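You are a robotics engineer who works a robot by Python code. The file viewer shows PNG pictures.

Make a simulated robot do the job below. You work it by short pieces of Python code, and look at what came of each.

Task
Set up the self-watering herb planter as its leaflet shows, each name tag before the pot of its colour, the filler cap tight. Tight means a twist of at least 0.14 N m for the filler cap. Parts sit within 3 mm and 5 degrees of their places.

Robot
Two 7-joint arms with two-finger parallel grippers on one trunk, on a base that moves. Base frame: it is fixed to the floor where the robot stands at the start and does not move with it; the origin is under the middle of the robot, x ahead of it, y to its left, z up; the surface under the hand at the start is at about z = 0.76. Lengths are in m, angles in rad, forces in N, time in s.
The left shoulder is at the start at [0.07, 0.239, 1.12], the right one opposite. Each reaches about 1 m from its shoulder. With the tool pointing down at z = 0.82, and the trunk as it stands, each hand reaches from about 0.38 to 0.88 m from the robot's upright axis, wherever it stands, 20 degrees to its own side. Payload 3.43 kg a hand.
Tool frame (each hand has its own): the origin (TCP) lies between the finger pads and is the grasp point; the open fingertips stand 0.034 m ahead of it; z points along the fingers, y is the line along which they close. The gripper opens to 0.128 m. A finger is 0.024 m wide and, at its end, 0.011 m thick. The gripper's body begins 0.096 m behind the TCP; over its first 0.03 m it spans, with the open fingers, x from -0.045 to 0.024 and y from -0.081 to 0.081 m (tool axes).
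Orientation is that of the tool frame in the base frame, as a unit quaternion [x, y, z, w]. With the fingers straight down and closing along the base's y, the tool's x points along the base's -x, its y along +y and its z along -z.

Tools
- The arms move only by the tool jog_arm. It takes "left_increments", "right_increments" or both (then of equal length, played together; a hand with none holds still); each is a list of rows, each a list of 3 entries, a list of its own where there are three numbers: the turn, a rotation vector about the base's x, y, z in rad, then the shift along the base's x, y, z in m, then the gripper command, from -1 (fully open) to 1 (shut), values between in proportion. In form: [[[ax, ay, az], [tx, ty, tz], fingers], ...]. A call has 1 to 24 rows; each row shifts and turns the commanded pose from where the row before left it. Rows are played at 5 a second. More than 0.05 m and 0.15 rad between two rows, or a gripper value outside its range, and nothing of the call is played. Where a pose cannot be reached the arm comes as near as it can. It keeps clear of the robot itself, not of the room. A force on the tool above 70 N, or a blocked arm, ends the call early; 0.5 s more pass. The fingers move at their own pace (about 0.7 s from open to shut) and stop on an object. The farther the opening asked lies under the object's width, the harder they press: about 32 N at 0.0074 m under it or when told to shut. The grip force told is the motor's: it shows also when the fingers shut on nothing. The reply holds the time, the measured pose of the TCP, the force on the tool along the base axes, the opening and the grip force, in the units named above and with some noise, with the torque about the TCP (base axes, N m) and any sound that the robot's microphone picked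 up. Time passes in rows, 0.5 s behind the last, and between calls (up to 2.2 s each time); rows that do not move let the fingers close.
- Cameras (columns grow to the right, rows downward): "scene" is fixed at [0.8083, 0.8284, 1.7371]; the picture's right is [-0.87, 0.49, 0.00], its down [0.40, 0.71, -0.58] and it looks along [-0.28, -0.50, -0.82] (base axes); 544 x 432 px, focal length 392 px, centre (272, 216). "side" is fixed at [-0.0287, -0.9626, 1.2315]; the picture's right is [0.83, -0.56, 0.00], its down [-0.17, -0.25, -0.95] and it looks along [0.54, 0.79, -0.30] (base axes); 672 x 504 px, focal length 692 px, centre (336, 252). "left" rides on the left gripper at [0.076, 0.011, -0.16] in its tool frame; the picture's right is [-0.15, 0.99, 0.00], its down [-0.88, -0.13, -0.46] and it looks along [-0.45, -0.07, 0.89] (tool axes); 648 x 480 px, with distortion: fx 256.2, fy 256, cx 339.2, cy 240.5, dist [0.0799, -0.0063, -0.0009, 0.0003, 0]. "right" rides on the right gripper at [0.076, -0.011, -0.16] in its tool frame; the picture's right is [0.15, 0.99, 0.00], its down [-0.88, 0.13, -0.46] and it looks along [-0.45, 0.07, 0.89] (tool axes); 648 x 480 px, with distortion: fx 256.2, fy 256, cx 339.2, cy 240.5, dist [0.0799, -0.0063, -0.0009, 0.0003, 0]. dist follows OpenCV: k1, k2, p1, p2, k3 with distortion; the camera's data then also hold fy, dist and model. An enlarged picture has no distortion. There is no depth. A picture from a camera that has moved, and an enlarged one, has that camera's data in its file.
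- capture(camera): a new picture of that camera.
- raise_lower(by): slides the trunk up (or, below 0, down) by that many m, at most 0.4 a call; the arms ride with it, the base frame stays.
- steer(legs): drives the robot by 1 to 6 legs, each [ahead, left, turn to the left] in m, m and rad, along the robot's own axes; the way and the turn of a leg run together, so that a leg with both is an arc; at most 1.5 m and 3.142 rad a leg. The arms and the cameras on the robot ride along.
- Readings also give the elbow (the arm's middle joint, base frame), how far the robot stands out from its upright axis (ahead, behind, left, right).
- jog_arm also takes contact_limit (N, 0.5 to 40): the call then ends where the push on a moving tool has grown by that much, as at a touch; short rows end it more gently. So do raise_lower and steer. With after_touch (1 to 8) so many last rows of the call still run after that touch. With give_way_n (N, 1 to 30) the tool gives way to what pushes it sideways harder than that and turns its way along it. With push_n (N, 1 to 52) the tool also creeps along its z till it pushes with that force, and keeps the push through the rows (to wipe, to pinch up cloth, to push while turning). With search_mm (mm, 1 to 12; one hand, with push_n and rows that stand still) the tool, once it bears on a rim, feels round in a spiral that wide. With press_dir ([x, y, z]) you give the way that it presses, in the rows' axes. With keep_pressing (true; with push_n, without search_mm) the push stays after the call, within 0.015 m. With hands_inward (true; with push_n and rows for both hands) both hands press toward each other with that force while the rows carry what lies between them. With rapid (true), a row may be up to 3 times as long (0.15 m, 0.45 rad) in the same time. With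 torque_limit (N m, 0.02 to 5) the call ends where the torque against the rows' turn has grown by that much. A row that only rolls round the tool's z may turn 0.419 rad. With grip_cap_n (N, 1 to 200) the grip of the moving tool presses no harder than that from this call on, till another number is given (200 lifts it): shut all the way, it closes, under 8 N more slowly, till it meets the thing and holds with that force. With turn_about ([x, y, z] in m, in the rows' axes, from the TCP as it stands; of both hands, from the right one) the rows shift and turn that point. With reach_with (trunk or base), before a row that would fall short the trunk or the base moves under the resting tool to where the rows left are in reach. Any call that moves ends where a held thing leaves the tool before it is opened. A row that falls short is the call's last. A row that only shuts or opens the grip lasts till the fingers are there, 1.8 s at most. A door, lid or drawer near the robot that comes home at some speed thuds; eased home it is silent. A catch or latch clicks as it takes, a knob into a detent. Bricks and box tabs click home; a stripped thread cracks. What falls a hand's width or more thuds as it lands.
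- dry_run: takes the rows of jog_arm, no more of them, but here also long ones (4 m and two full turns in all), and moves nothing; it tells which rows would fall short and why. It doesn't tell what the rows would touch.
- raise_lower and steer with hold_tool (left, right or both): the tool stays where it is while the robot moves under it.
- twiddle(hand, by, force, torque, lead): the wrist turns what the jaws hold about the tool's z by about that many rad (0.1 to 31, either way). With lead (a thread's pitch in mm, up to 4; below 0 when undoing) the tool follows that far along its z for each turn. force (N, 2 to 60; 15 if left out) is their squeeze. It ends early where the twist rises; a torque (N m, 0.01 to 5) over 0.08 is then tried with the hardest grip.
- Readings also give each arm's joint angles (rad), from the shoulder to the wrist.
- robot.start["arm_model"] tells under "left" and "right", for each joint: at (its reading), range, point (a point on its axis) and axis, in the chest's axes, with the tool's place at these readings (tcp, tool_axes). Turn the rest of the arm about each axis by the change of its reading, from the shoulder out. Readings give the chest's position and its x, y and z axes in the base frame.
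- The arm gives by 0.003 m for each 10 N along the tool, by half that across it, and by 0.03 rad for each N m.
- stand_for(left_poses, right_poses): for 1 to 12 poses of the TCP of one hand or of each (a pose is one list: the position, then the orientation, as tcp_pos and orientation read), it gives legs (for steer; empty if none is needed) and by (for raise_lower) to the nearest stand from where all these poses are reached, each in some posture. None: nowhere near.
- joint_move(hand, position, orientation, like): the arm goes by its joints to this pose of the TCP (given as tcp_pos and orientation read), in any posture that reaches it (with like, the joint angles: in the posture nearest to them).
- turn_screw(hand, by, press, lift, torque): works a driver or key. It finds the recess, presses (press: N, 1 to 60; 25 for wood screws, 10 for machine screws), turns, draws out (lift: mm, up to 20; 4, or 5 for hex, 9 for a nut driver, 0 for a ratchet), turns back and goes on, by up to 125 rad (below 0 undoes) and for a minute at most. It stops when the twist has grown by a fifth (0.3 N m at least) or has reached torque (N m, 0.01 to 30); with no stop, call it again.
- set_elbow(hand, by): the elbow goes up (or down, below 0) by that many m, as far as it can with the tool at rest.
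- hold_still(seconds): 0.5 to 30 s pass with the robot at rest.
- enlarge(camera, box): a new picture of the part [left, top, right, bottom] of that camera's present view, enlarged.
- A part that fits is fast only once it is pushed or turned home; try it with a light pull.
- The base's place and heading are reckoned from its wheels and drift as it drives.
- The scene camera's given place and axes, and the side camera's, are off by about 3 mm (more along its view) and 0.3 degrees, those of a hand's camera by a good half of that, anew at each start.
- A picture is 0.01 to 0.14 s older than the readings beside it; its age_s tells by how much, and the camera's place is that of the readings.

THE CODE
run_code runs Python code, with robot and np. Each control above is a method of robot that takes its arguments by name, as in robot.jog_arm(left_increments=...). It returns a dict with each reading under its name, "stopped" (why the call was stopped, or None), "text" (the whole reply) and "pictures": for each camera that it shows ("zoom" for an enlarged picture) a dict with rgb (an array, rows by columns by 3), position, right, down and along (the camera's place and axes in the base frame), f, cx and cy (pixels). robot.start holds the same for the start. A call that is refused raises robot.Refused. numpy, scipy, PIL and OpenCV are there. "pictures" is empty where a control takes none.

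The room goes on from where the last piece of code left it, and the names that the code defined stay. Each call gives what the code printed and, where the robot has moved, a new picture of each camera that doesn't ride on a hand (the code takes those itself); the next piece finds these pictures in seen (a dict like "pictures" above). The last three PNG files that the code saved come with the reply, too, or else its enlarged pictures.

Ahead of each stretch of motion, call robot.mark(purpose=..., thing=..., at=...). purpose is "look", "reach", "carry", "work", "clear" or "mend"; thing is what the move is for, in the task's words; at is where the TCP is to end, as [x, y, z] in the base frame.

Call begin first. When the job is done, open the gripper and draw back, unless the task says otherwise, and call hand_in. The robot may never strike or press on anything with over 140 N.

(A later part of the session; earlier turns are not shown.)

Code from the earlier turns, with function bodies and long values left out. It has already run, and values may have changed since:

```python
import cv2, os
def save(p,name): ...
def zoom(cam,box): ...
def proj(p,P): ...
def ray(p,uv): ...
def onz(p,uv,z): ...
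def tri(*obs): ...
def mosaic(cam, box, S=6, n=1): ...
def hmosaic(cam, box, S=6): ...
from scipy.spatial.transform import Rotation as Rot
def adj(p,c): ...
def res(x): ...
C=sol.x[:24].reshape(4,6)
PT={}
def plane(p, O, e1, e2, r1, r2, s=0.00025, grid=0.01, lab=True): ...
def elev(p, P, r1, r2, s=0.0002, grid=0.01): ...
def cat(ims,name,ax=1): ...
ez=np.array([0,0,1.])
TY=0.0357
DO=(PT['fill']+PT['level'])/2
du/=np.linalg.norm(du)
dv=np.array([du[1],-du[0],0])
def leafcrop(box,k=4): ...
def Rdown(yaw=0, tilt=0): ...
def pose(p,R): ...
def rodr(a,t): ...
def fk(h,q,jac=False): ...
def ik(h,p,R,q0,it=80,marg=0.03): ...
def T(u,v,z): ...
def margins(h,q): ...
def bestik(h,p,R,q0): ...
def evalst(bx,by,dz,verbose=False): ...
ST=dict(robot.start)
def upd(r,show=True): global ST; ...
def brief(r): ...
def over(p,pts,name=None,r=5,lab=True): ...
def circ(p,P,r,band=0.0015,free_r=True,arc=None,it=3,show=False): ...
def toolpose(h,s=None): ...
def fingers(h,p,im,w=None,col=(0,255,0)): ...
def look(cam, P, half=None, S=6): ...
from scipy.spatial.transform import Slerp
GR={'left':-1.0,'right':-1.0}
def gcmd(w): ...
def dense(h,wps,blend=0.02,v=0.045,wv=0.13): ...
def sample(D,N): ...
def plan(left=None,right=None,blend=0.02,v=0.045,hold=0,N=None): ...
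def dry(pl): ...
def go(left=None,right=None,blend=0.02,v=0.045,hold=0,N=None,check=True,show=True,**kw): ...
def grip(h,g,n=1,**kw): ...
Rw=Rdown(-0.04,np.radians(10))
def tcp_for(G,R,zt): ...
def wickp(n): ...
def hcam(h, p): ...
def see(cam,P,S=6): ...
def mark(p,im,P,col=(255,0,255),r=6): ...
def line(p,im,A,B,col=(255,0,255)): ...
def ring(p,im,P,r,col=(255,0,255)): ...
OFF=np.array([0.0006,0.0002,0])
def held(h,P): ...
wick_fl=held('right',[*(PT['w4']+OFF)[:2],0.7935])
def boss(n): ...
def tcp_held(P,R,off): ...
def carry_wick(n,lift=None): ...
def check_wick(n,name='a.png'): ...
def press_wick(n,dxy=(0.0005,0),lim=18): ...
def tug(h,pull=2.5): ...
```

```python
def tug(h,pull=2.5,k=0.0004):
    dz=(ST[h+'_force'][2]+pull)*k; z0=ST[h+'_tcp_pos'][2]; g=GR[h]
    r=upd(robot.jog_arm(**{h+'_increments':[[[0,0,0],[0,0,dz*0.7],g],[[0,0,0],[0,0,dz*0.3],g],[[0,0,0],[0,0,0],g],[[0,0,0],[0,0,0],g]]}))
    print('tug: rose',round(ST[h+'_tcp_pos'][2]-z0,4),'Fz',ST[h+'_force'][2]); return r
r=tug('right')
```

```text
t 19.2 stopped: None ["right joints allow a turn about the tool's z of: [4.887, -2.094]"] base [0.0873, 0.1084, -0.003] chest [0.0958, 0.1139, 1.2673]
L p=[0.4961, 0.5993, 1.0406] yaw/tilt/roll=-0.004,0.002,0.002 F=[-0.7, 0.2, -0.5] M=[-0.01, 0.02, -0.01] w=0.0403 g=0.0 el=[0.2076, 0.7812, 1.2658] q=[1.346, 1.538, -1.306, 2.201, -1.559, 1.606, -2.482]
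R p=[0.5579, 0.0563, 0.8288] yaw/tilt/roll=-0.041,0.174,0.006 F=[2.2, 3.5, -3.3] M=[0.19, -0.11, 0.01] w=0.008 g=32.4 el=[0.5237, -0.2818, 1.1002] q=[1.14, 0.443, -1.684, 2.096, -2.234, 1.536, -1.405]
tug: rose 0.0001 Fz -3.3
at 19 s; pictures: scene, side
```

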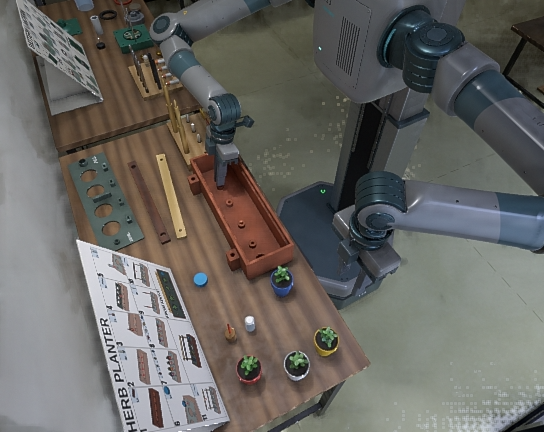

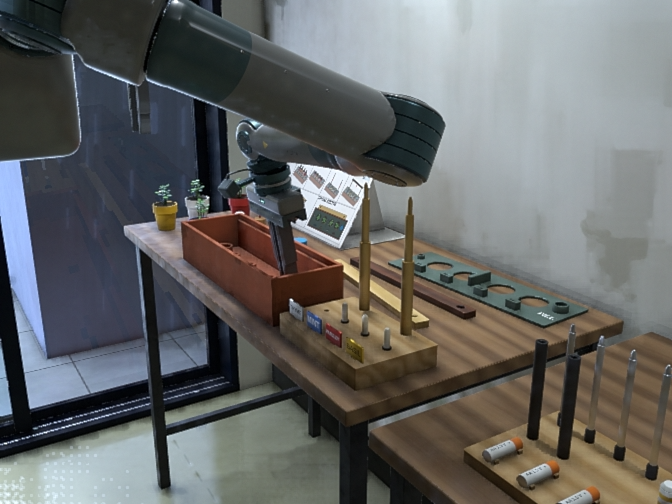

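```python
def next_wick(wn,bn):
    global wick_fl
    t,R=toolpose('right'); p=wickp(wn)
    robot.mark(purpose='clear',thing='wick',at=[t[0],t[1],0.905])
    r=grip('right',gcmd(0.032))
    robot.mark(purpose='reach',thing='wick',at=p.tolist())
    t,R=toolpose('right')
    r=go(right=[([t[0],t[1],0.91],Rw),([p[0],p[1],0.91],Rw),(p+[0,0,0.025],Rw,None,0.03)],blend=0.02)
    assert not r['stopped']
    r=go(right=[(p,Rw)],v=0.013,check=False); assert not r['stopped'] and np.linalg.norm(toolpose('right')[0]-p)<0.002
    r=grip('right',1.0); assert 0.006<r['right_gripper_width']<0.010
    wick_fl=held('right',[*(PT[wn]+OFF)[:2],0.7935]); print('flange in tool',wick_fl); wick_fl[1]=0.0003
    robot.mark(purpose='carry',thing='wick',at=tcp_held(boss(bn),Rw,wick_fl).tolist())
    carry_wick(bn,lift=True); check_wick(bn)
next_wick('w3','b2')
```

```text
t 20.6 stopped: None ["right joints allow a turn about the tool's z of: [4.887, -2.094]"] base [0.0873, 0.1083, -0.003] chest [0.0952, 0.1134, 1.2666]
L p=[0.496, 0.5989, 1.0405] yaw/tilt/roll=-0.004,0.002,0.002 F=[0.2, 0.1, -0.1] M=[0.02, -0.01, 0.02] w=0.0403 g=0.1 el=[0.2076, 0.7812, 1.2658] q=[1.344, 1.538, -1.306, 2.199, -1.559, 1.606, -2.484]
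R p=[0.5574, 0.0551, 0.8293] yaw/tilt/roll=-0.041,0.172,0.008 F=[0.6, -0.2, 0.0] M=[0.02, 0.0, -0.01] w=0.0322 g=0.0 el=[0.5273, -0.2819, 1.0992] q=[1.141, 0.443, -1.682, 2.091, -2.229, 1.534, -1.408]
t 23.1 stopped: None ["right joints allow a turn about the tool's z of: [5.236, -1.396]"] base [0.0873, 0.1084, -0.003] chest [0.0947, 0.1122, 1.2677]
L p=[0.4958, 0.6001, 1.0392] yaw/tilt/roll=-0.004,0.002,0.002 F=[0.1, 0.0, -0.7] M=[0.01, 0.02, -0.01] w=0.0403 g=0.2 el=[0.2076, 0.7812, 1.2658] q=[1.344, 1.538, -1.306, 2.197, -1.559, 1.604, -2.485]
R p=[0.5397, -0.1423, 0.8652] yaw/tilt/roll=-0.040,0.174,-0.005 F=[0.1, 0.1, 1.7] M=[-0.01, 0.01, -0.03] w=0.0322 g=0.0 el=[0.4064, -0.4629, 1.1592] q=[1.162, 0.965, -1.644, 2.32, -2.201, 1.419, -1.682]
t 24.2 stopped: None ["right joints allow a turn about the tool's z of: [5.236, -1.745]"] base [0.0873, 0.1083, -0.003] chest [0.0948, 0.1123, 1.2677]
L p=[0.4958, 0.6002, 1.0392] yaw/tilt/roll=-0.004,0.002,0.002 F=[-0.1, 0.3, -0.1] M=[0.03, 0.01, -0.02] w=0.0403 g=0.0 el=[0.2076, 0.7812, 1.2658] q=[1.344, 1.538, -1.306, 2.197, -1.559, 1.604, -2.485]
R p=[0.5389, -0.1409, 0.8389] yaw/tilt/roll=-0.042,0.172,-0.004 F=[0.2, 0.0, -0.2] M=[-0.02, 0.03, 0.01] w=0.0322 g=0.1 el=[0.4098, -0.4561, 1.1439] q=[1.119, 0.951, -1.66, 2.279, -2.253, 1.388, -1.686]
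t 24.9 stopped: None ["right joints allow a turn about the tool's z of: [5.236, -1.745]"] base [0.0873, 0.1083, -0.003] chest [0.0948, 0.1122, 1.2677]
L p=[0.4958, 0.6002, 1.0392] yaw/tilt/roll=-0.004,0.002,0.002 F=[-1.0, 0.3, -0.2] M=[-0.03, 0.0, -0.01] w=0.0403 g=0.1 el=[0.2076, 0.7812, 1.2658] q=[1.344, 1.538, -1.306, 2.197, -1.559, 1.604, -2.485]
R p=[0.5387, -0.1412, 0.8393] yaw/tilt/roll=-0.040,0.176,0.002 F=[-0.2, -0.1, 0.4] M=[0.01, -0.02, 0.01] w=0.0082 g=31.7 el=[0.4051, -0.4586, 1.1458] q=[1.117, 0.955, -1.66, 2.281, -2.253, 1.381, -1.688]
flange in tool [ 0.003  -0.0001  0.046 ]
t 28.1 stopped: None ["right joints allow a turn about the tool's z of: [4.712, -2.094]"] base [0.0873, 0.1084, -0.003] chest [0.0948, 0.1147, 1.2669]
L p=[0.4958, 0.6005, 1.0391] yaw/tilt/roll=-0.004,0.002,0.002 F=[0.0, 0.0, 0.6] M=[0.0, 0.02, -0.03] w=0.0403 g=0.1 el=[0.2078, 0.7786, 1.2634] q=[1.346, 1.538, -1.306, 2.201, -1.559, 1.607, -2.482]
R p=[0.5579, 0.1334, 0.8491] yaw/tilt/roll=-0.040,0.176,-0.000 F=[-0.9, 0.0, -0.7] M=[0.0, 0.05, 0.01] w=0.0082 g=31.8 el=[0.5522, -0.1989, 1.1066] q=[1.19, 0.25, -1.684, 1.997, -2.164, 1.583, -1.326]
flange - boss [-0.0013  0.0005  0.0191]
boss seen - model [0.0002 0.0003 0.    ] 0.825
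at 28 s; pictures: scene, side, a.png
```

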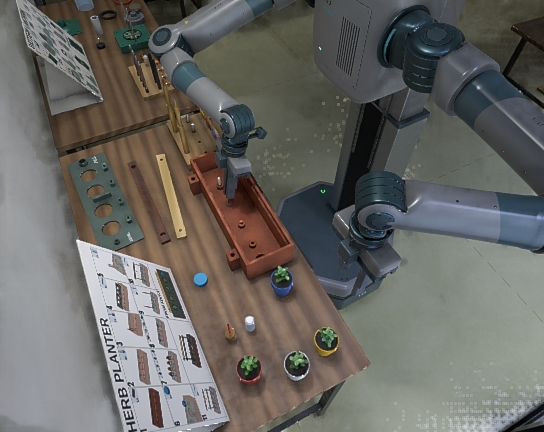

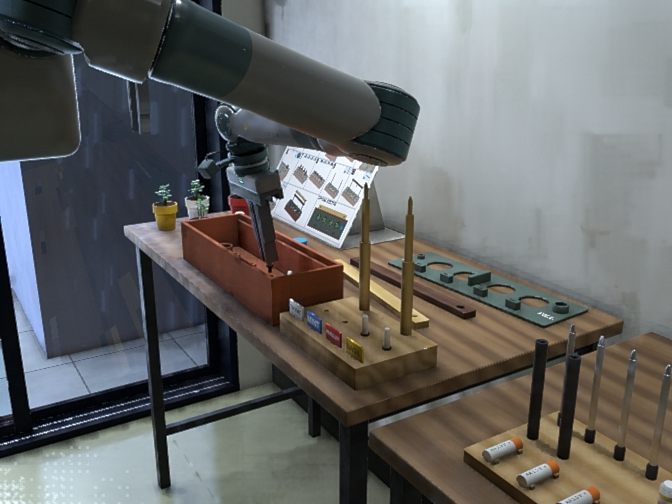

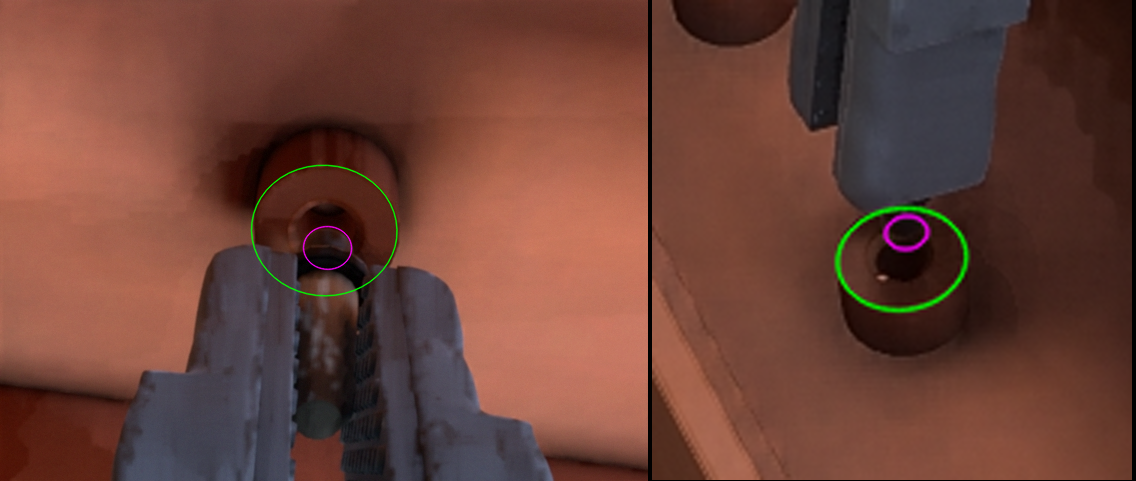

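```python
r=press_wick('b2'); r=tug('right',2.5,0.00038)
def predict(h,poses,q=None):
    q=np.array(ST[h+'_joint angles']) if q is None else q; ch=np.array(ST['chest position']); A=np.array(ST['chest axes']).T; p0,R0=toolpose(h); out=[]
    for p,R in poses:
        sl=Slerp([0,1],Rot.concatenate([R0,R]))
        for s in np.linspace(0.1,1,10):
            q,e,pts=ik(h,A.T@(p0+(np.array(p)-p0)*s-ch),A.T@sl(s).as_matrix(),q)
        print(np.round(p,3),'q',np.round(q,2),'err',round(e,4),'elbow',A@pts[3]+ch); p0,R0=np.array(p),R
predict('right',[(tcp_held(boss(n),Rw,wick_fl),Rw) for n in ['b1','b3','b4']])
```

```text
t 31.0 stopped: stopped in row 11 (right hand): the force on the tool changed by as much as was asked; the commanded pose now lies on the row's line, as far along as the tool got ["right joints allow a turn about the tool's z of: [4.712, -2.094]", 'heard: snap', "stopped in row 11 (right hand): the force on the tool changed by as much as was asked; the commanded pose now lies on the row's line, as far along as the tool got"] base [0.0873, 0.1084, -0.003] chest [0.0946, 0.1148, 1.2666]
L p=[0.4978, 0.5995, 1.0402] yaw/tilt/roll=-0.004,-0.000,0.002 F=[0.5, 0.1, 0.4] M=[0.04, 0.0, -0.01] w=0.0403 g=0.1 el=[0.2086, 0.7782, 1.2644] q=[1.346, 1.536, -1.306, 2.199, -1.559, 1.607, -2.484]
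R p=[0.5602, 0.133, 0.8299] yaw/tilt/roll=-0.041,0.170,-0.011 F=[-2.9, -1.5, 2.3] M=[-0.06, 0.07, -0.03] w=0.0082 g=32.3 el=[0.5503, -0.2025, 1.097] q=[1.169, 0.244, -1.705, 1.957, -2.187, 1.559, -1.342]
flange - boss [ 0.0008 -0.0003 -0.0001]
t 31.9 stopped: None ["right joints allow a turn about the tool's z of: [4.712, -2.094]"] base [0.0873, 0.1084, -0.003] chest [0.0949, 0.1149, 1.2668]
L p=[0.4976, 0.5994, 1.0406] yaw/tilt/roll=-0.004,0.002,0.002 F=[0.4, 0.1, 0.2] M=[-0.03, 0.0, -0.01] w=0.0403 g=0.1 el=[0.2086, 0.7774, 1.2654] q=[1.346, 1.538, -1.304, 2.201, -1.557, 1.607, -2.482]
R p=[0.5601, 0.1328, 0.83] yaw/tilt/roll=-0.040,0.172,-0.007 F=[-0.8, 0.5, -3.5] M=[0.03, 0.06, -0.01] w=0.0082 g=32.1 el=[0.5475, -0.203, 1.0982] q=[1.169, 0.246, -1.705, 1.958, -2.189, 1.557, -1.342]
tug: rose 0.0001 Fz -3.5
[0.556 0.057 0.83 ] q [ 1.17  0.44 -1.72  2.08 -2.22  1.51 -1.39] err 0.0001 elbow [ 0.5292 -0.2765  1.108 ]
[0.562 0.221 0.83 ] q [ 1.16  0.05 -1.69  1.76 -2.17  1.56 -1.35] err 0.0 elbow [ 0.5523 -0.113   1.0924]
[0.565 0.297 0.83 ] q [ 1.15 -0.13 -1.68  1.56 -2.16  1.55 -1.38] err 0.0001 elbow [ 0.5433 -0.0382  1.0934]
at 32 s; pictures: scene, side
```

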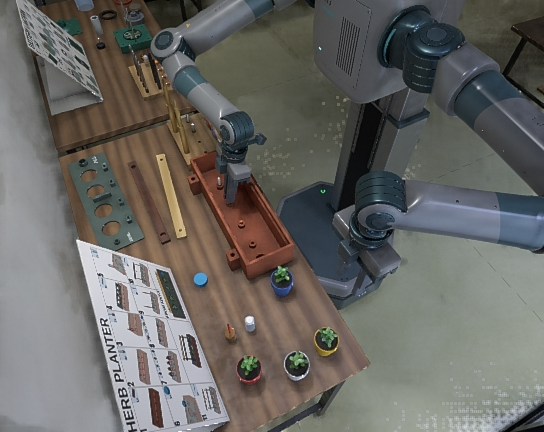

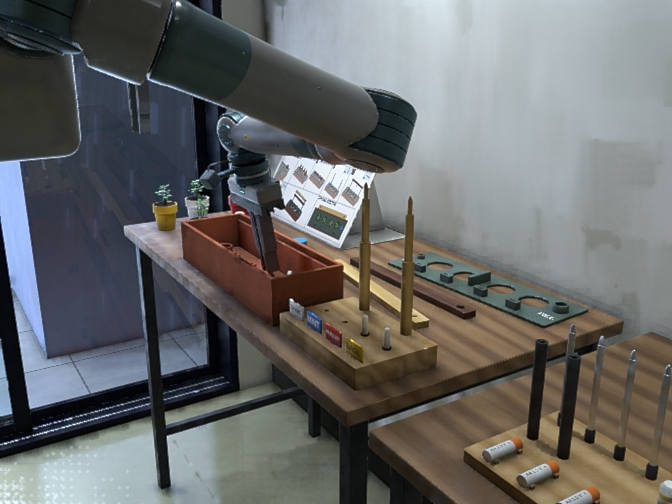

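```python
_brief=brief
ACT=['right']
def brief(r):
    s=[]
    for h in ACT:
        if h+'_tcp_pos' in r:
            e=(Rot.from_quat(r[h+'_orientation'])*Rot.from_quat([0,1,0,0]).inv()).as_euler('ZYX')
            s.append(f"  {h[0].upper()} p={r[h+'_tcp_pos']} ytr={e[0]:.3f},{-e[1]:.3f},{e[2]:.3f} F={r.get(h+'_force')} M={r.get(h+'_wrist_torque')} w={r.get(h+'_gripper_width')} g={r.get(h+'_finger_force')} el={r.get(h+'_elbow')} q={np.round(r.get(h+'_joint angles'),2).tolist()}")
    known=('left_','right_','clock','trunk travel','robot x','stands out','chest','left joints allow','right joints allow')
    extra=[l for l in r['text'].split('\n') if not l.startswith(known)]
    print('t',r.get('clock'),extra if extra else '', 'STOPPED' if r.get('stopped') else ''); print('\n'.join(s))
next_wick('w2','b3')
```

```text
t 32.5  
  R p=[0.5614, 0.133, 0.8307] ytr=-0.040,0.172,-0.007 F=[0.1, 0.6, -0.3] M=[0.02, -0.02, 0.0] w=0.0323 g=0.1 el=[0.5496, -0.2004, 1.0986] q=[1.17, 0.25, -1.7, 1.96, -2.18, 1.56, -1.34]
t 35.4  
  R p=[0.5378, -0.198, 0.866] ytr=-0.038,0.174,0.003 F=[-0.3, 0.1, -0.1] M=[-0.01, 0.02, 0.0] w=0.0323 g=0.0 el=[0.3598, -0.4967, 1.179] q=[1.18, 1.11, -1.66, 2.31, -2.18, 1.32, -1.81]
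t 36.6  
  R p=[0.5375, -0.1956, 0.8384] ytr=-0.038,0.174,0.001 F=[0.3, 0.1, 0.1] M=[0.0, 0.02, -0.02] w=0.0323 g=0.0 el=[0.3684, -0.4928, 1.1683] q=[1.16, 1.09, -1.71, 2.27, -2.23, 1.27, -1.79]
t 37.1  
  R p=[0.5379, -0.1961, 0.8386] ytr=-0.038,0.174,0.001 F=[-0.3, 0.1, 0.8] M=[0.01, 0.0, -0.03] w=0.0083 g=31.9 el=[0.3661, -0.4946, 1.1699] q=[1.16, 1.09, -1.71, 2.27, -2.23, 1.28, -1.8]
flange in tool [ 0.0042 -0.001   0.045 ]
t 41.0  
  R p=[0.5624, 0.2219, 0.8444] ytr=-0.038,0.174,0.001 F=[-0.6, -0.8, -0.8] M=[-0.01, 0.01, 0.01] w=0.0083 g=32.1 el=[0.5624, -0.1076, 1.1108] q=[1.21, 0.04, -1.7, 1.79, -2.13, 1.56, -1.31]
flange - boss [-0.0012  0.0012  0.0151]
boss seen - model [0.0005 0.0002 0.    ] 0.3
at 41 s; pictures: scene, side, a.png
```

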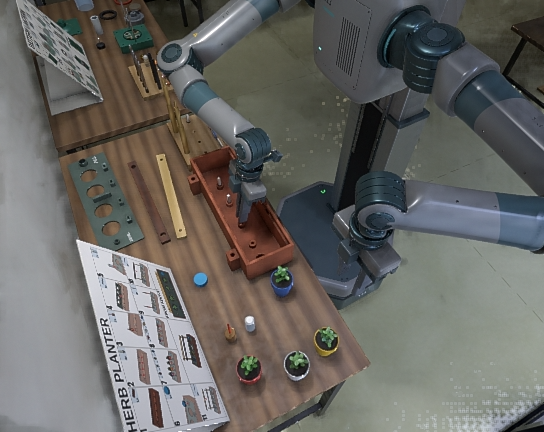

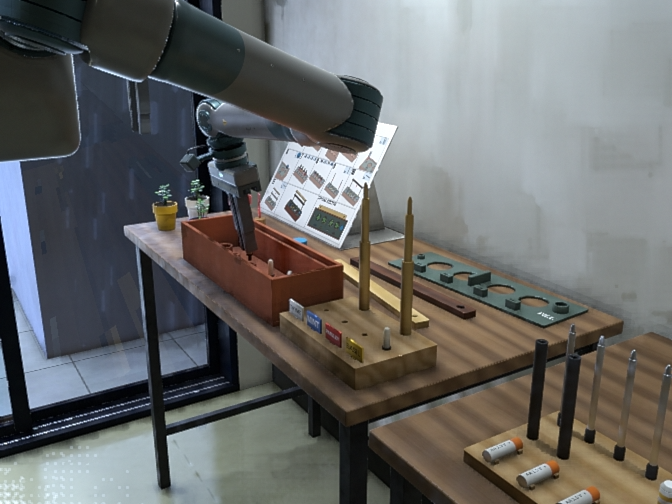

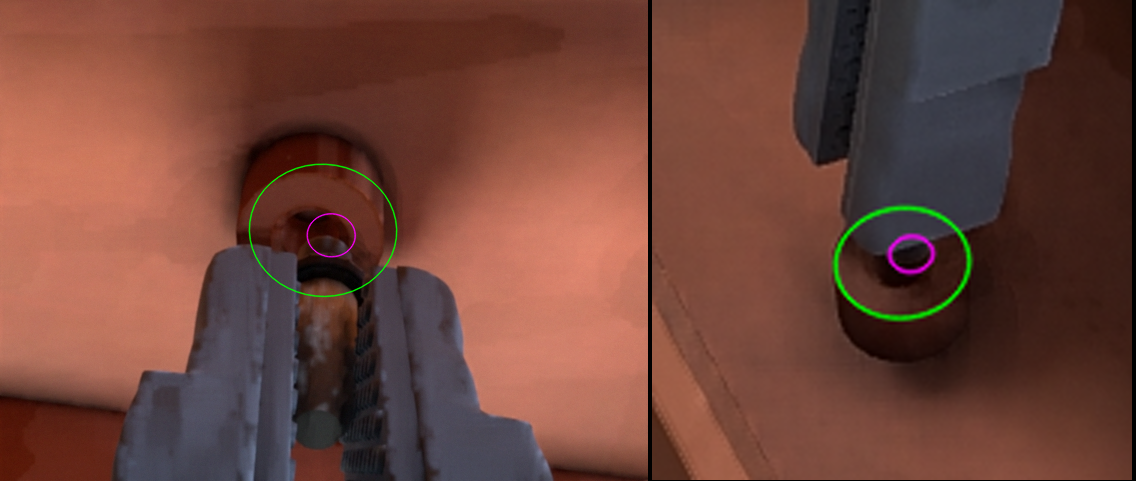

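```python
check_wick('b3')
t,R=toolpose('right'); ims=[]
for cam in ['side','scene']:
    z=see(cam,t+R.apply([0,0,0.02])); im=fingers('right',z,z['rgb'].copy()); h_,w_=im.shape[:2]; ims.append(cv2.resize(im[h_//2-125:h_//2+125,w_//2-125:w_//2+125],(750,750),interpolation=cv2.INTER_CUBIC))
cat(ims,'b.png')
m=adj(mosaic('scene',[170,100,300,290]),C[0]); over(m,PT,'c.png')
```

```text
flange - boss [-0.0012  0.0012  0.0151]
boss seen - model [-0.0001  0.0001  0.    ] 0.4625
at 41 s; pictures: a.png, b.png, c.png
```

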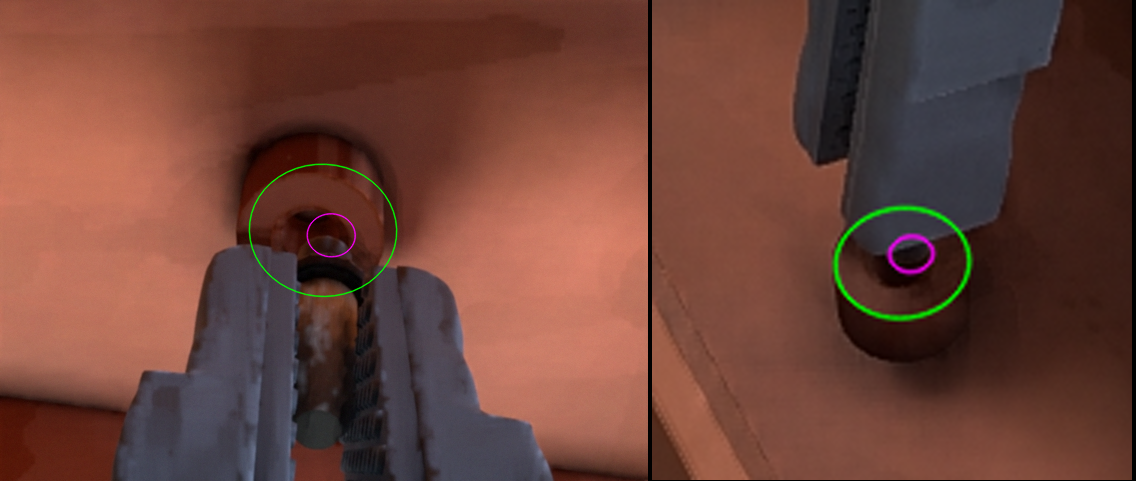

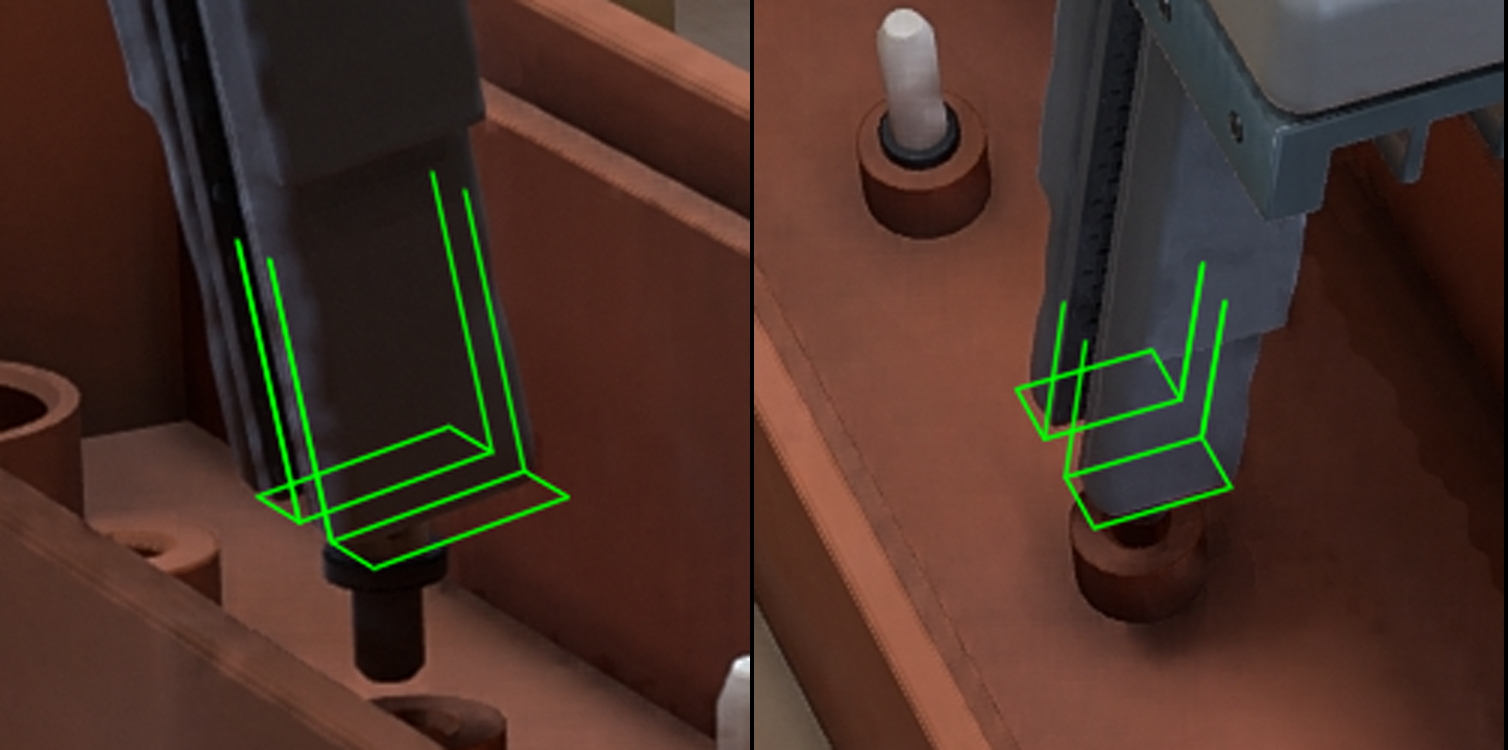

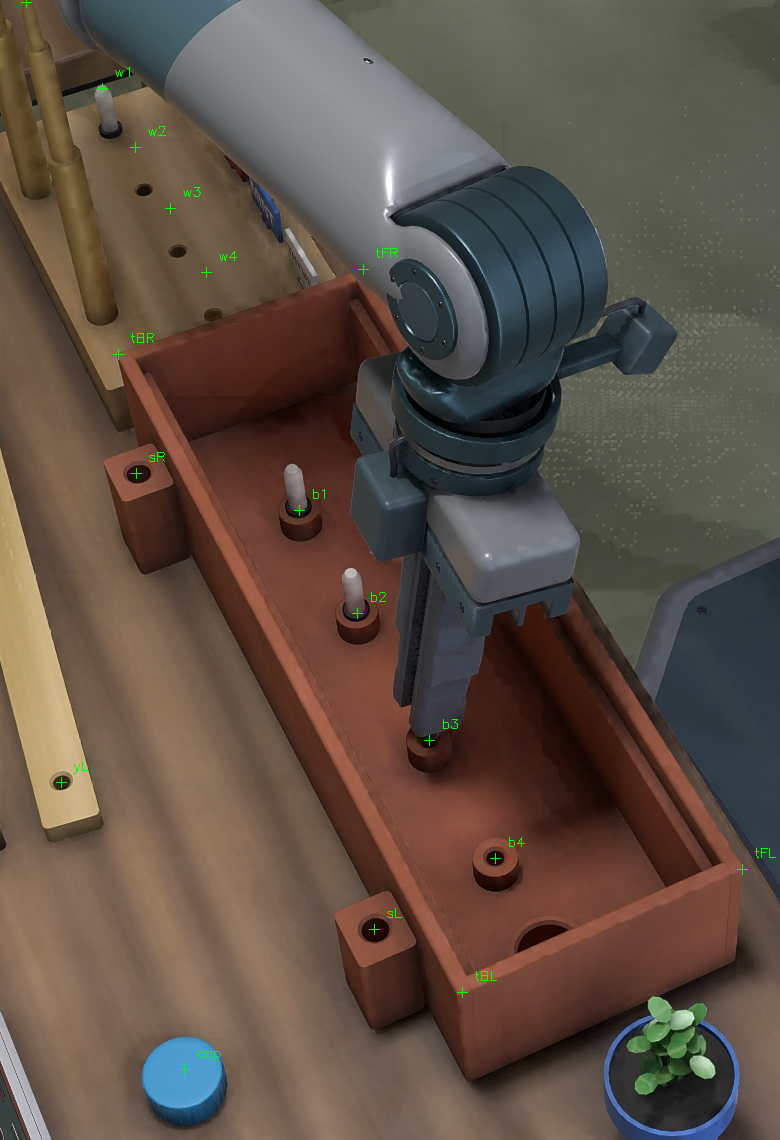

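```python
r=press_wick('b3',dxy=(0.0002,-0.0010)); r=tug('right',2.5,0.00038)
def toolerr(h,name='b.png',P=None):
    t,R=toolpose(h); ims=[]
    for cam in ['side','scene']:
        z=see(cam,t+R.apply([0,0,0.02])); im=fingers(h,z,z['rgb'].copy()); h_,w_=im.shape[:2]; ims.append(cv2.resize(im[h_//2-125:h_//2+125,w_//2-125:w_//2+125],(750,750),interpolation=cv2.INTER_CUBIC))
    cat(ims,name)
check_wick('b3'); toolerr('right')
```

```text
t 43.2 ['heard: snap'] 
  R p=[0.563, 0.2206, 0.8265] ytr=-0.046,0.176,0.000 F=[-2.1, 1.9, 8.9] M=[0.08, -0.04, 0.03] w=0.0083 g=31.9 el=[0.5565, -0.1129, 1.1007] q=[1.19, 0.04, -1.72, 1.77, -2.15, 1.53, -1.31]
flange - boss [-0.0006 -0.0002 -0.0028]
t 44.1  
  R p=[0.5632, 0.2205, 0.8265] ytr=-0.045,0.176,0.004 F=[-0.1, 3.4, -2.1] M=[0.15, 0.02, 0.01] w=0.0083 g=32.1 el=[0.5565, -0.1129, 1.1007] q=[1.19, 0.04, -1.72, 1.77, -2.15, 1.53, -1.31]
tug: rose 0.0 Fz -2.1
flange - boss [-0.0004 -0.0001 -0.0028]
boss seen - model [ 0.0001 -0.0011  0.    ] 0.675
at 44 s; pictures: scene, side, a.png, b.png
```

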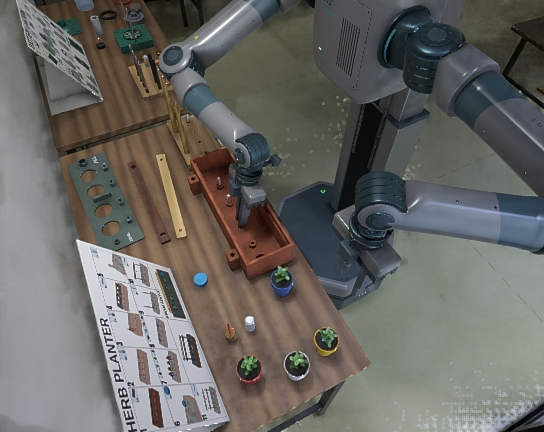

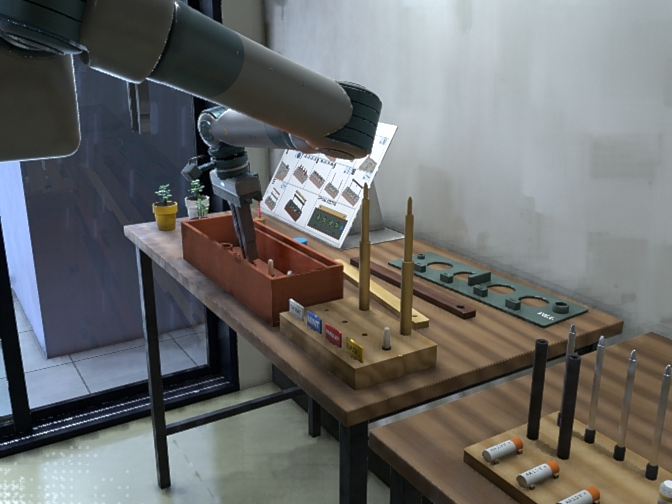

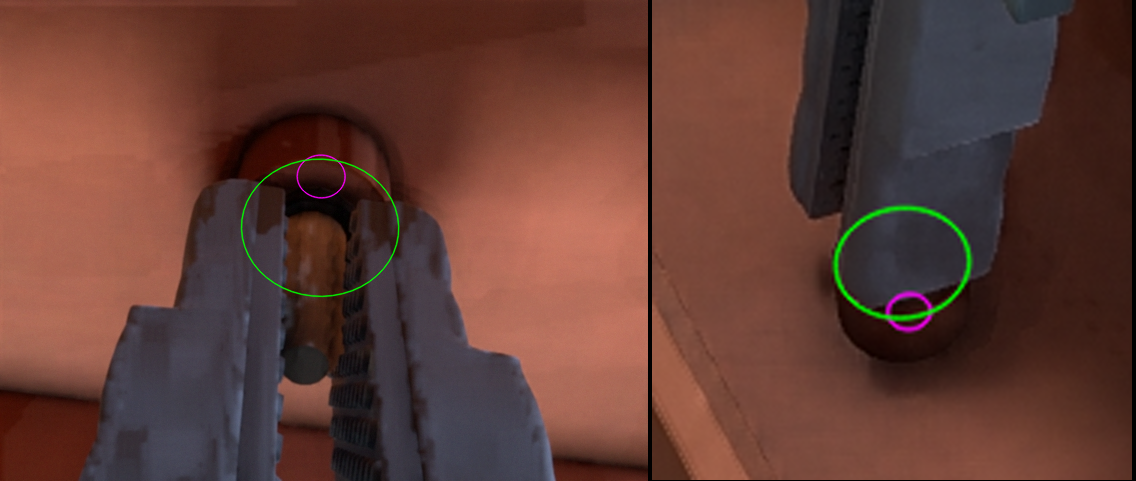

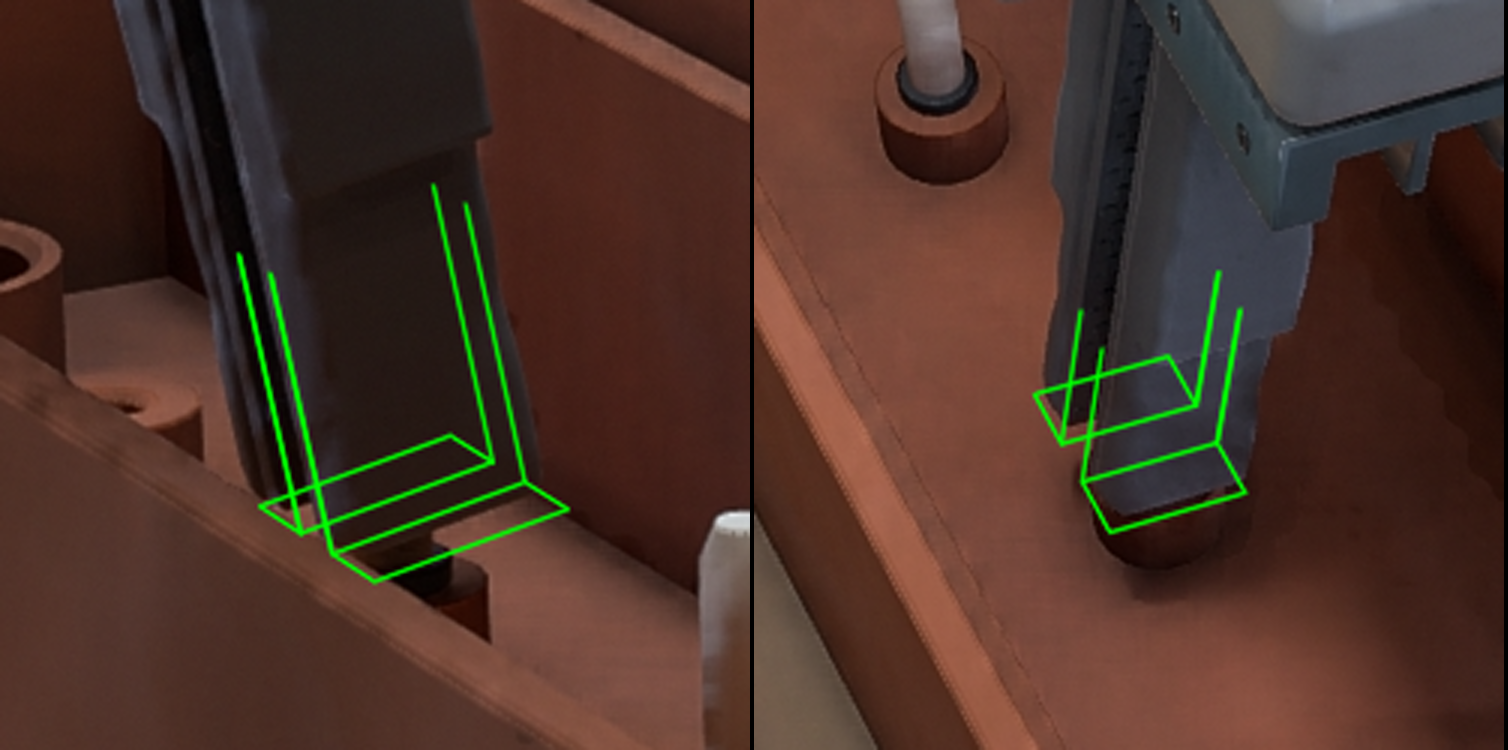

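```python
def crop(cam,P,half=110,out=660,gain=1.0):
    z=see(cam,P); uv=proj(z,P)[0]; k=out/(2*half); x0,y0=uv[0]-half,uv[1]-half
    M=np.array([[k,0,-k*x0],[0,k,-k*y0]]); q=dict(z); q['rgb']=np.clip(cv2.warpAffine(z['rgb'],M,(out,out),flags=cv2.INTER_CUBIC).astype(float)*gain,0,255).astype(np.uint8)
    q['f']=z['f']*k; q['cx']=(z['cx']-x0)*k; q['cy']=(z['cy']-y0)*k; return q
def ticks(im,step=50):
    im=np.ascontiguousarray(im).copy()
    for x in range(0,im.shape[1],step):
        for y in range(0,im.shape[0],step): cv2.drawMarker(im,(x,y),(0,255,255),cv2.MARKER_CROSS,4,1)
        if x%100==0: cv2.putText(im,str(x),(x+2,12),0,0.4,(255,255,0),1)
    for y in range(100,im.shape[0],100): cv2.putText(im,str(y),(2,y-3),0,0.4,(255,255,0),1)
    return im
def views3(h,P,half=(110,70,50),gain=(1.6,1.5,1.3),out=600,name='a.png',draw=None):
    global VV
    VV={c:crop(c,P,hf,out,g) for c,hf,g in zip([h,'side','scene'],half,gain)}
    ims=[]
    for c,p in VV.items():
        im=ticks(p['rgb'])
        if draw: draw(c,p,im)
        ims.append(im)
    cat(ims,name)
def check_wick(n,name='a.png'):
    t,R=toolpose('right'); F=t+R.apply(wick_fl); print('flange - boss',F-boss(n))
    def d(c,p,im):
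        o=0 if c=='right' else -OFF
        ring(p,im,F-ez*0.012+o,0.003); ring(p,im,boss(n)+o,0.0109,(0,255,0))
    views3('right',boss(n)+ez*0.003,draw=d)
next_wick('w1','b4')
```

```text
t 44.7  
  R p=[0.5636, 0.2183, 0.8294] ytr=-0.046,0.180,0.000 F=[-0.2, -1.0, 0.0] M=[0.01, 0.02, 0.04] w=0.032 g=0.0 el=[0.5584, -0.1158, 1.1024] q=[1.19, 0.04, -1.73, 1.78, -2.16, 1.54, -1.31]
t 48.5  
  R p=[0.5333, -0.2544, 0.865] ytr=-0.038,0.172,-0.007 F=[-1.1, 0.7, 0.5] M=[0.0, 0.02, 0.02] w=0.032 g=0.2 el=[0.3166, -0.5216, 1.2055] q=[1.24, 1.24, -1.74, 2.27, -2.15, 1.22, -1.95]
t 49.9  
  R p=[0.5355, -0.2519, 0.8393] ytr=-0.046,0.174,0.002 F=[0.8, -0.7, 0.2] M=[0.01, -0.04, -0.04] w=0.032 g=0.1 el=[0.3272, -0.5188, 1.1948] q=[1.19, 1.21, -1.75, 2.23, -2.2, 1.18, -1.93]
t 50.5  
  R p=[0.5354, -0.2517, 0.8395] ytr=-0.046,0.172,-0.000 F=[0.0, -1.0, 0.2] M=[-0.05, -0.02, 0.02] w=0.0084 g=31.9 el=[0.3266, -0.5132, 1.1923] q=[1.19, 1.21, -1.75, 2.23, -2.2, 1.18, -1.92]
flange in tool [ 0.0044 -0.0015  0.0459]
t 55.9  
  R p=[0.5666, 0.2998, 0.8471] ytr=-0.037,0.176,0.007 F=[-0.7, 0.3, -0.3] M=[0.01, 0.02, -0.03] w=0.0084 g=31.5 el=[0.5564, -0.0377, 1.1236] q=[1.23, -0.14, -1.72, 1.58, -2.08, 1.51, -1.33]
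flange - boss [0.0001 0.0036 0.0169]
at 56 s; pictures: scene, side, a.png
```

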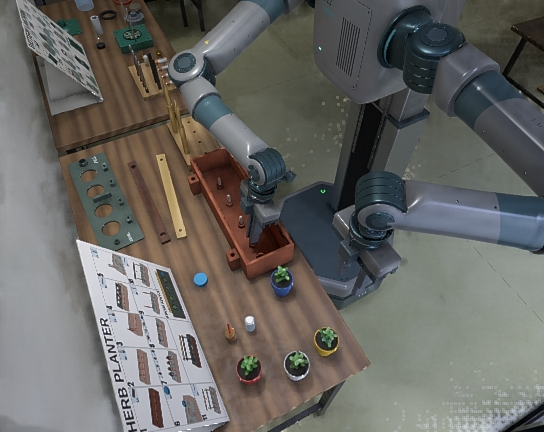

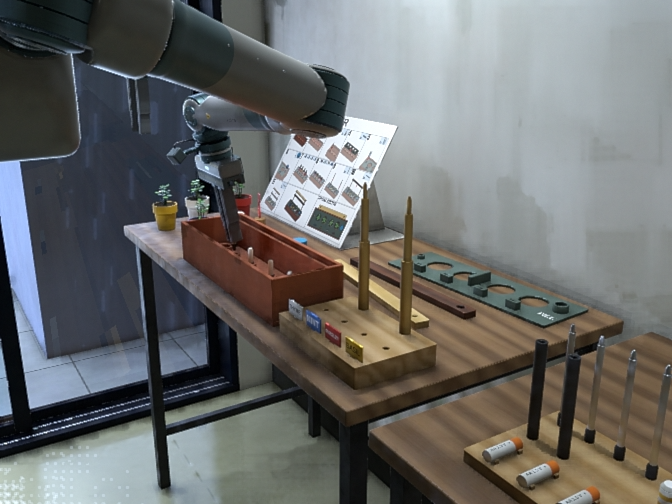

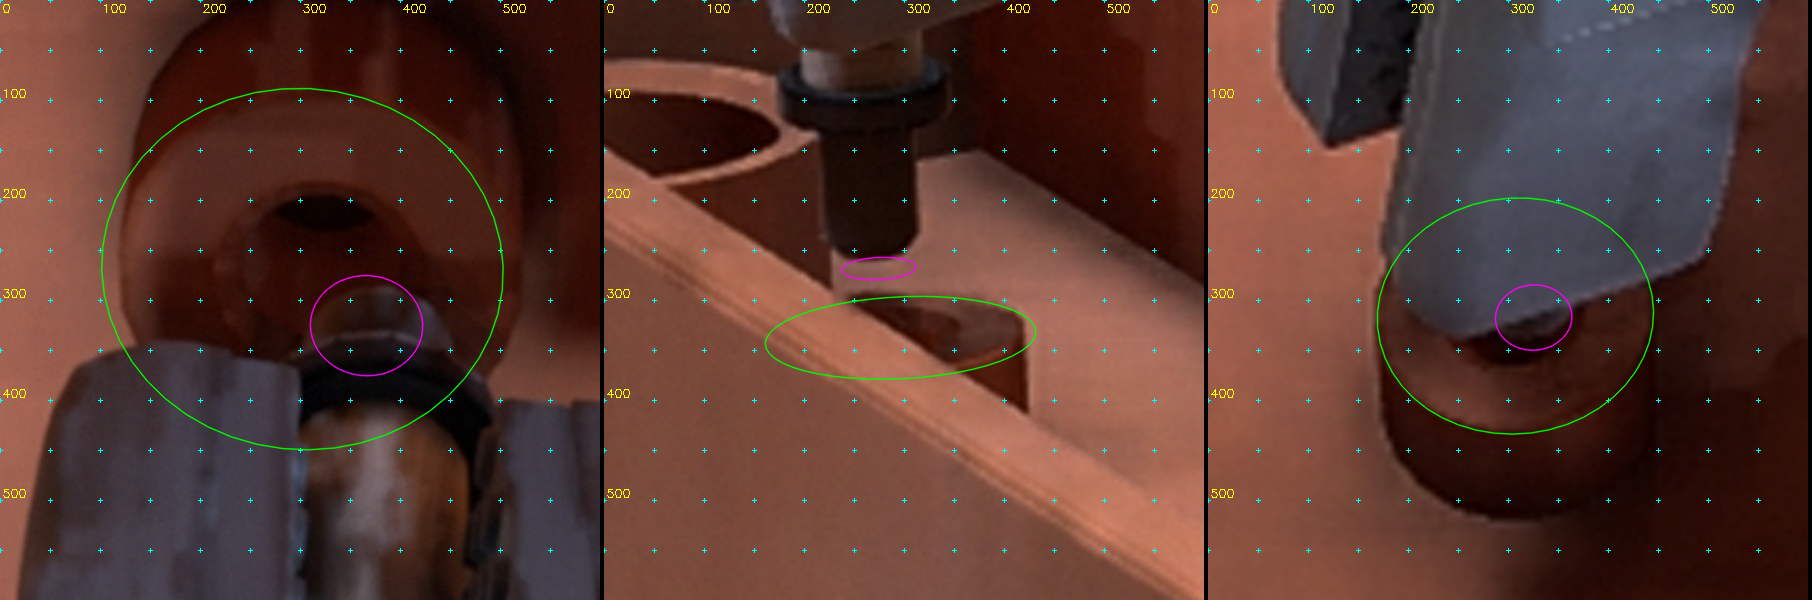

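```python
r=press_wick('b4',dxy=(0.0002,0.0002)); r=tug('right',2.5,0.00038)
check_wick('b4')
```

```text
t 58.1 ['heard: snap'] 
  R p=[0.5679, 0.2947, 0.8291] ytr=-0.037,0.176,0.005 F=[0.8, 2.9, 9.8] M=[0.15, -0.08, 0.02] w=0.0084 g=32.4 el=[0.5525, -0.0367, 1.113] q=[1.21, -0.13, -1.74, 1.56, -2.1, 1.48, -1.34]
flange - boss [ 0.0014 -0.0016 -0.0011]
t 59.0  
  R p=[0.5681, 0.2946, 0.8291] ytr=-0.037,0.170,0.005 F=[0.7, 5.9, -0.3] M=[0.23, -0.03, 0.03] w=0.0084 g=32.4 el=[0.5509, -0.0384, 1.113] q=[1.21, -0.13, -1.74, 1.57, -2.1, 1.48, -1.34]
tug: rose 0.0 Fz -0.3
flange - boss [ 0.0013 -0.0017 -0.0011]
at 59 s; pictures: scene, side, a.png
```

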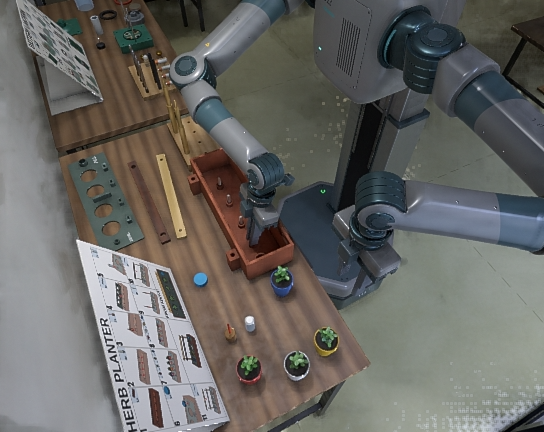

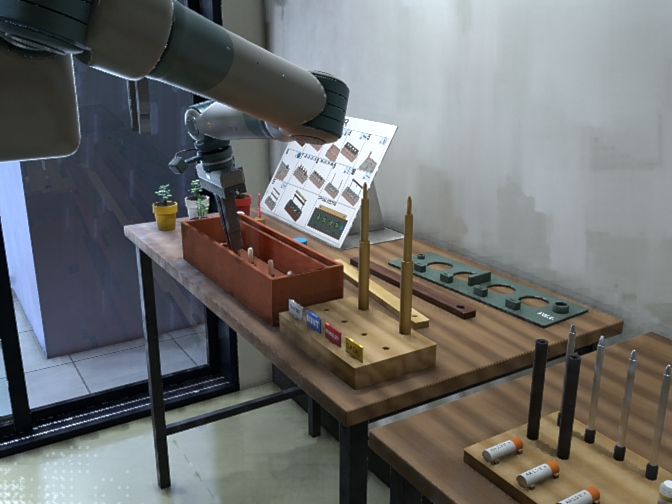

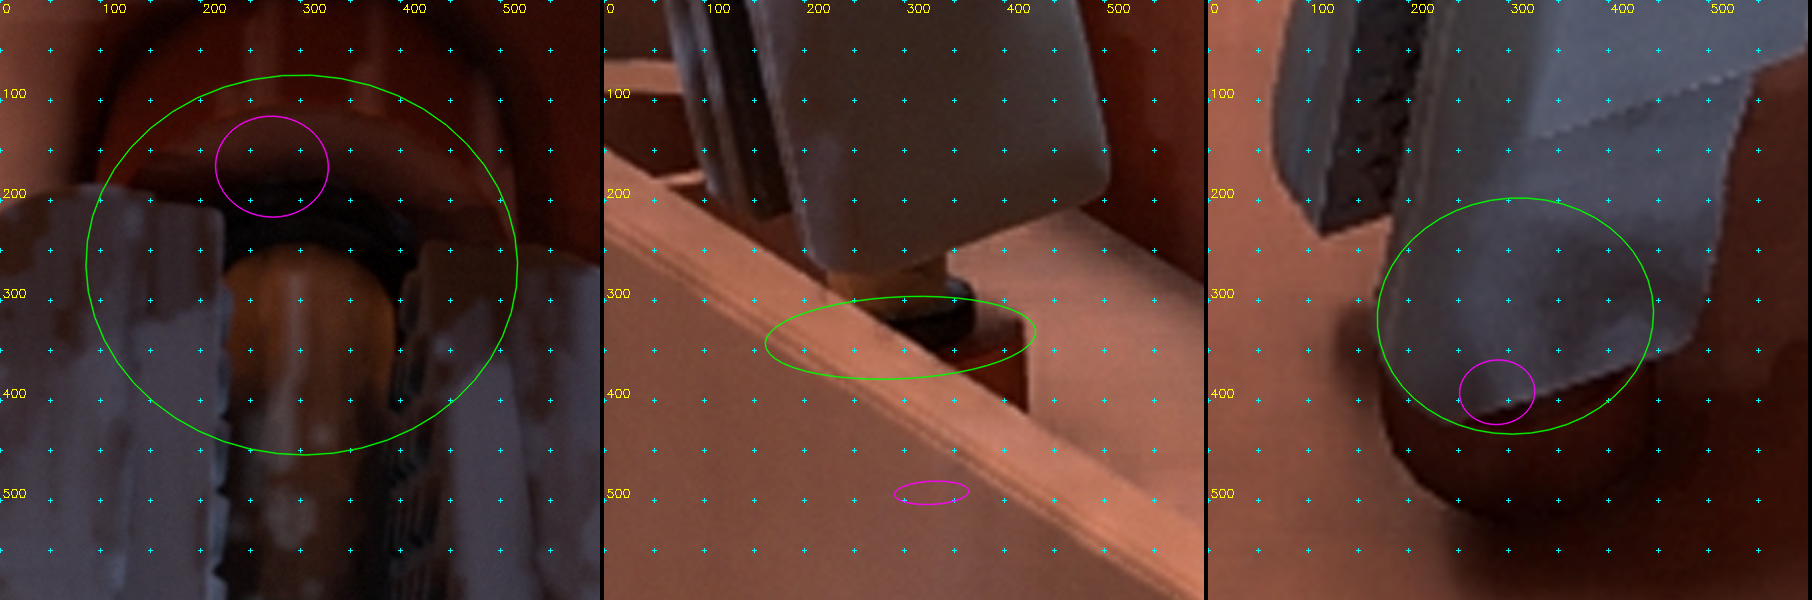

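```python
r=upd(robot.jog_arm(right_increments=[[[0,0,0],[0,0.0006,0.0011],1],[[0,0,0],[0,0,0],1],[[0,0,0],[0,0,0],1]]))
DC=DO-du*0.002; DYAW=np.arctan2(-du[0],du[1]); print(DC,DYAW)
Rd=Rdown(DYAW,np.radians(14))
RIB=DC+dv*-0.011+ez*0.776
pd=tcp_for(RIB+OFF,Rd,0.027); print(pd)
predict('right',[([0.568,0.295,0.93],Rw),([0.72,0.08,0.93],Rd),(pd+[0,0,0.06],Rd),(pd,Rd)])
Rl=Rdown(np.pi/2-TY)
predict('left',[([0.738,0.502,0.90],Rl),([0.738,0.502,0.857],Rl),(T(0.18,0,0.865),Rl)])
```

```text
t 59.7  
  R p=[0.5683, 0.2947, 0.8292] ytr=-0.036,0.168,0.003 F=[0.2, 3.9, -4.8] M=[0.21, -0.02, 0.03] w=0.0084 g=32.0 el=[0.5545, -0.04, 1.1128] q=[1.22, -0.13, -1.74, 1.56, -2.1, 1.48, -1.34]
[ 0.9107 -0.0839  0.    ] 0.024864591123500045
[ 0.8938 -0.0842  0.8022]
[0.568 0.295 0.93 ] q [ 1.35 -0.13 -1.62  1.66 -1.96  1.61 -1.31] err 0.0001 elbow [ 0.5704 -0.0387  1.1721]
[0.72 0.08 0.93] q [ 1.4   0.36 -1.63  1.72 -1.99  1.43 -1.76] err 0.0 elbow [ 0.567  -0.2436  1.1965]
[ 0.894 -0.084  0.862] q [ 1.33  0.39 -1.6   1.03 -1.85  1.15 -2.47] err 0.0001 elbow [ 0.5567 -0.2585  1.1694]
[ 0.894 -0.084  0.802] q [ 1.25  0.34 -1.61  0.91 -1.87  1.07 -2.51] err 0.0001 elbow [ 0.5534 -0.2379  1.1363]
[0.738 0.502 0.9  ] q [ 1.23  0.88 -1.37  1.49 -1.78  1.49 -1.01] err 0.0 elbow [0.4432 0.6637 1.1715]
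[0.738 0.502 0.857] q [ 1.17  0.86 -1.39  1.44 -1.81  1.42 -1.03] err 0.0 elbow [0.4435 0.657  1.1527]
[0.572 0.357 0.865] q [ 1.09  0.87 -1.44  2.1  -1.96  1.52 -0.39] err 0.0 elbow [0.4285 0.6614 1.1302]
at 60 s; pictures: scene, side
```

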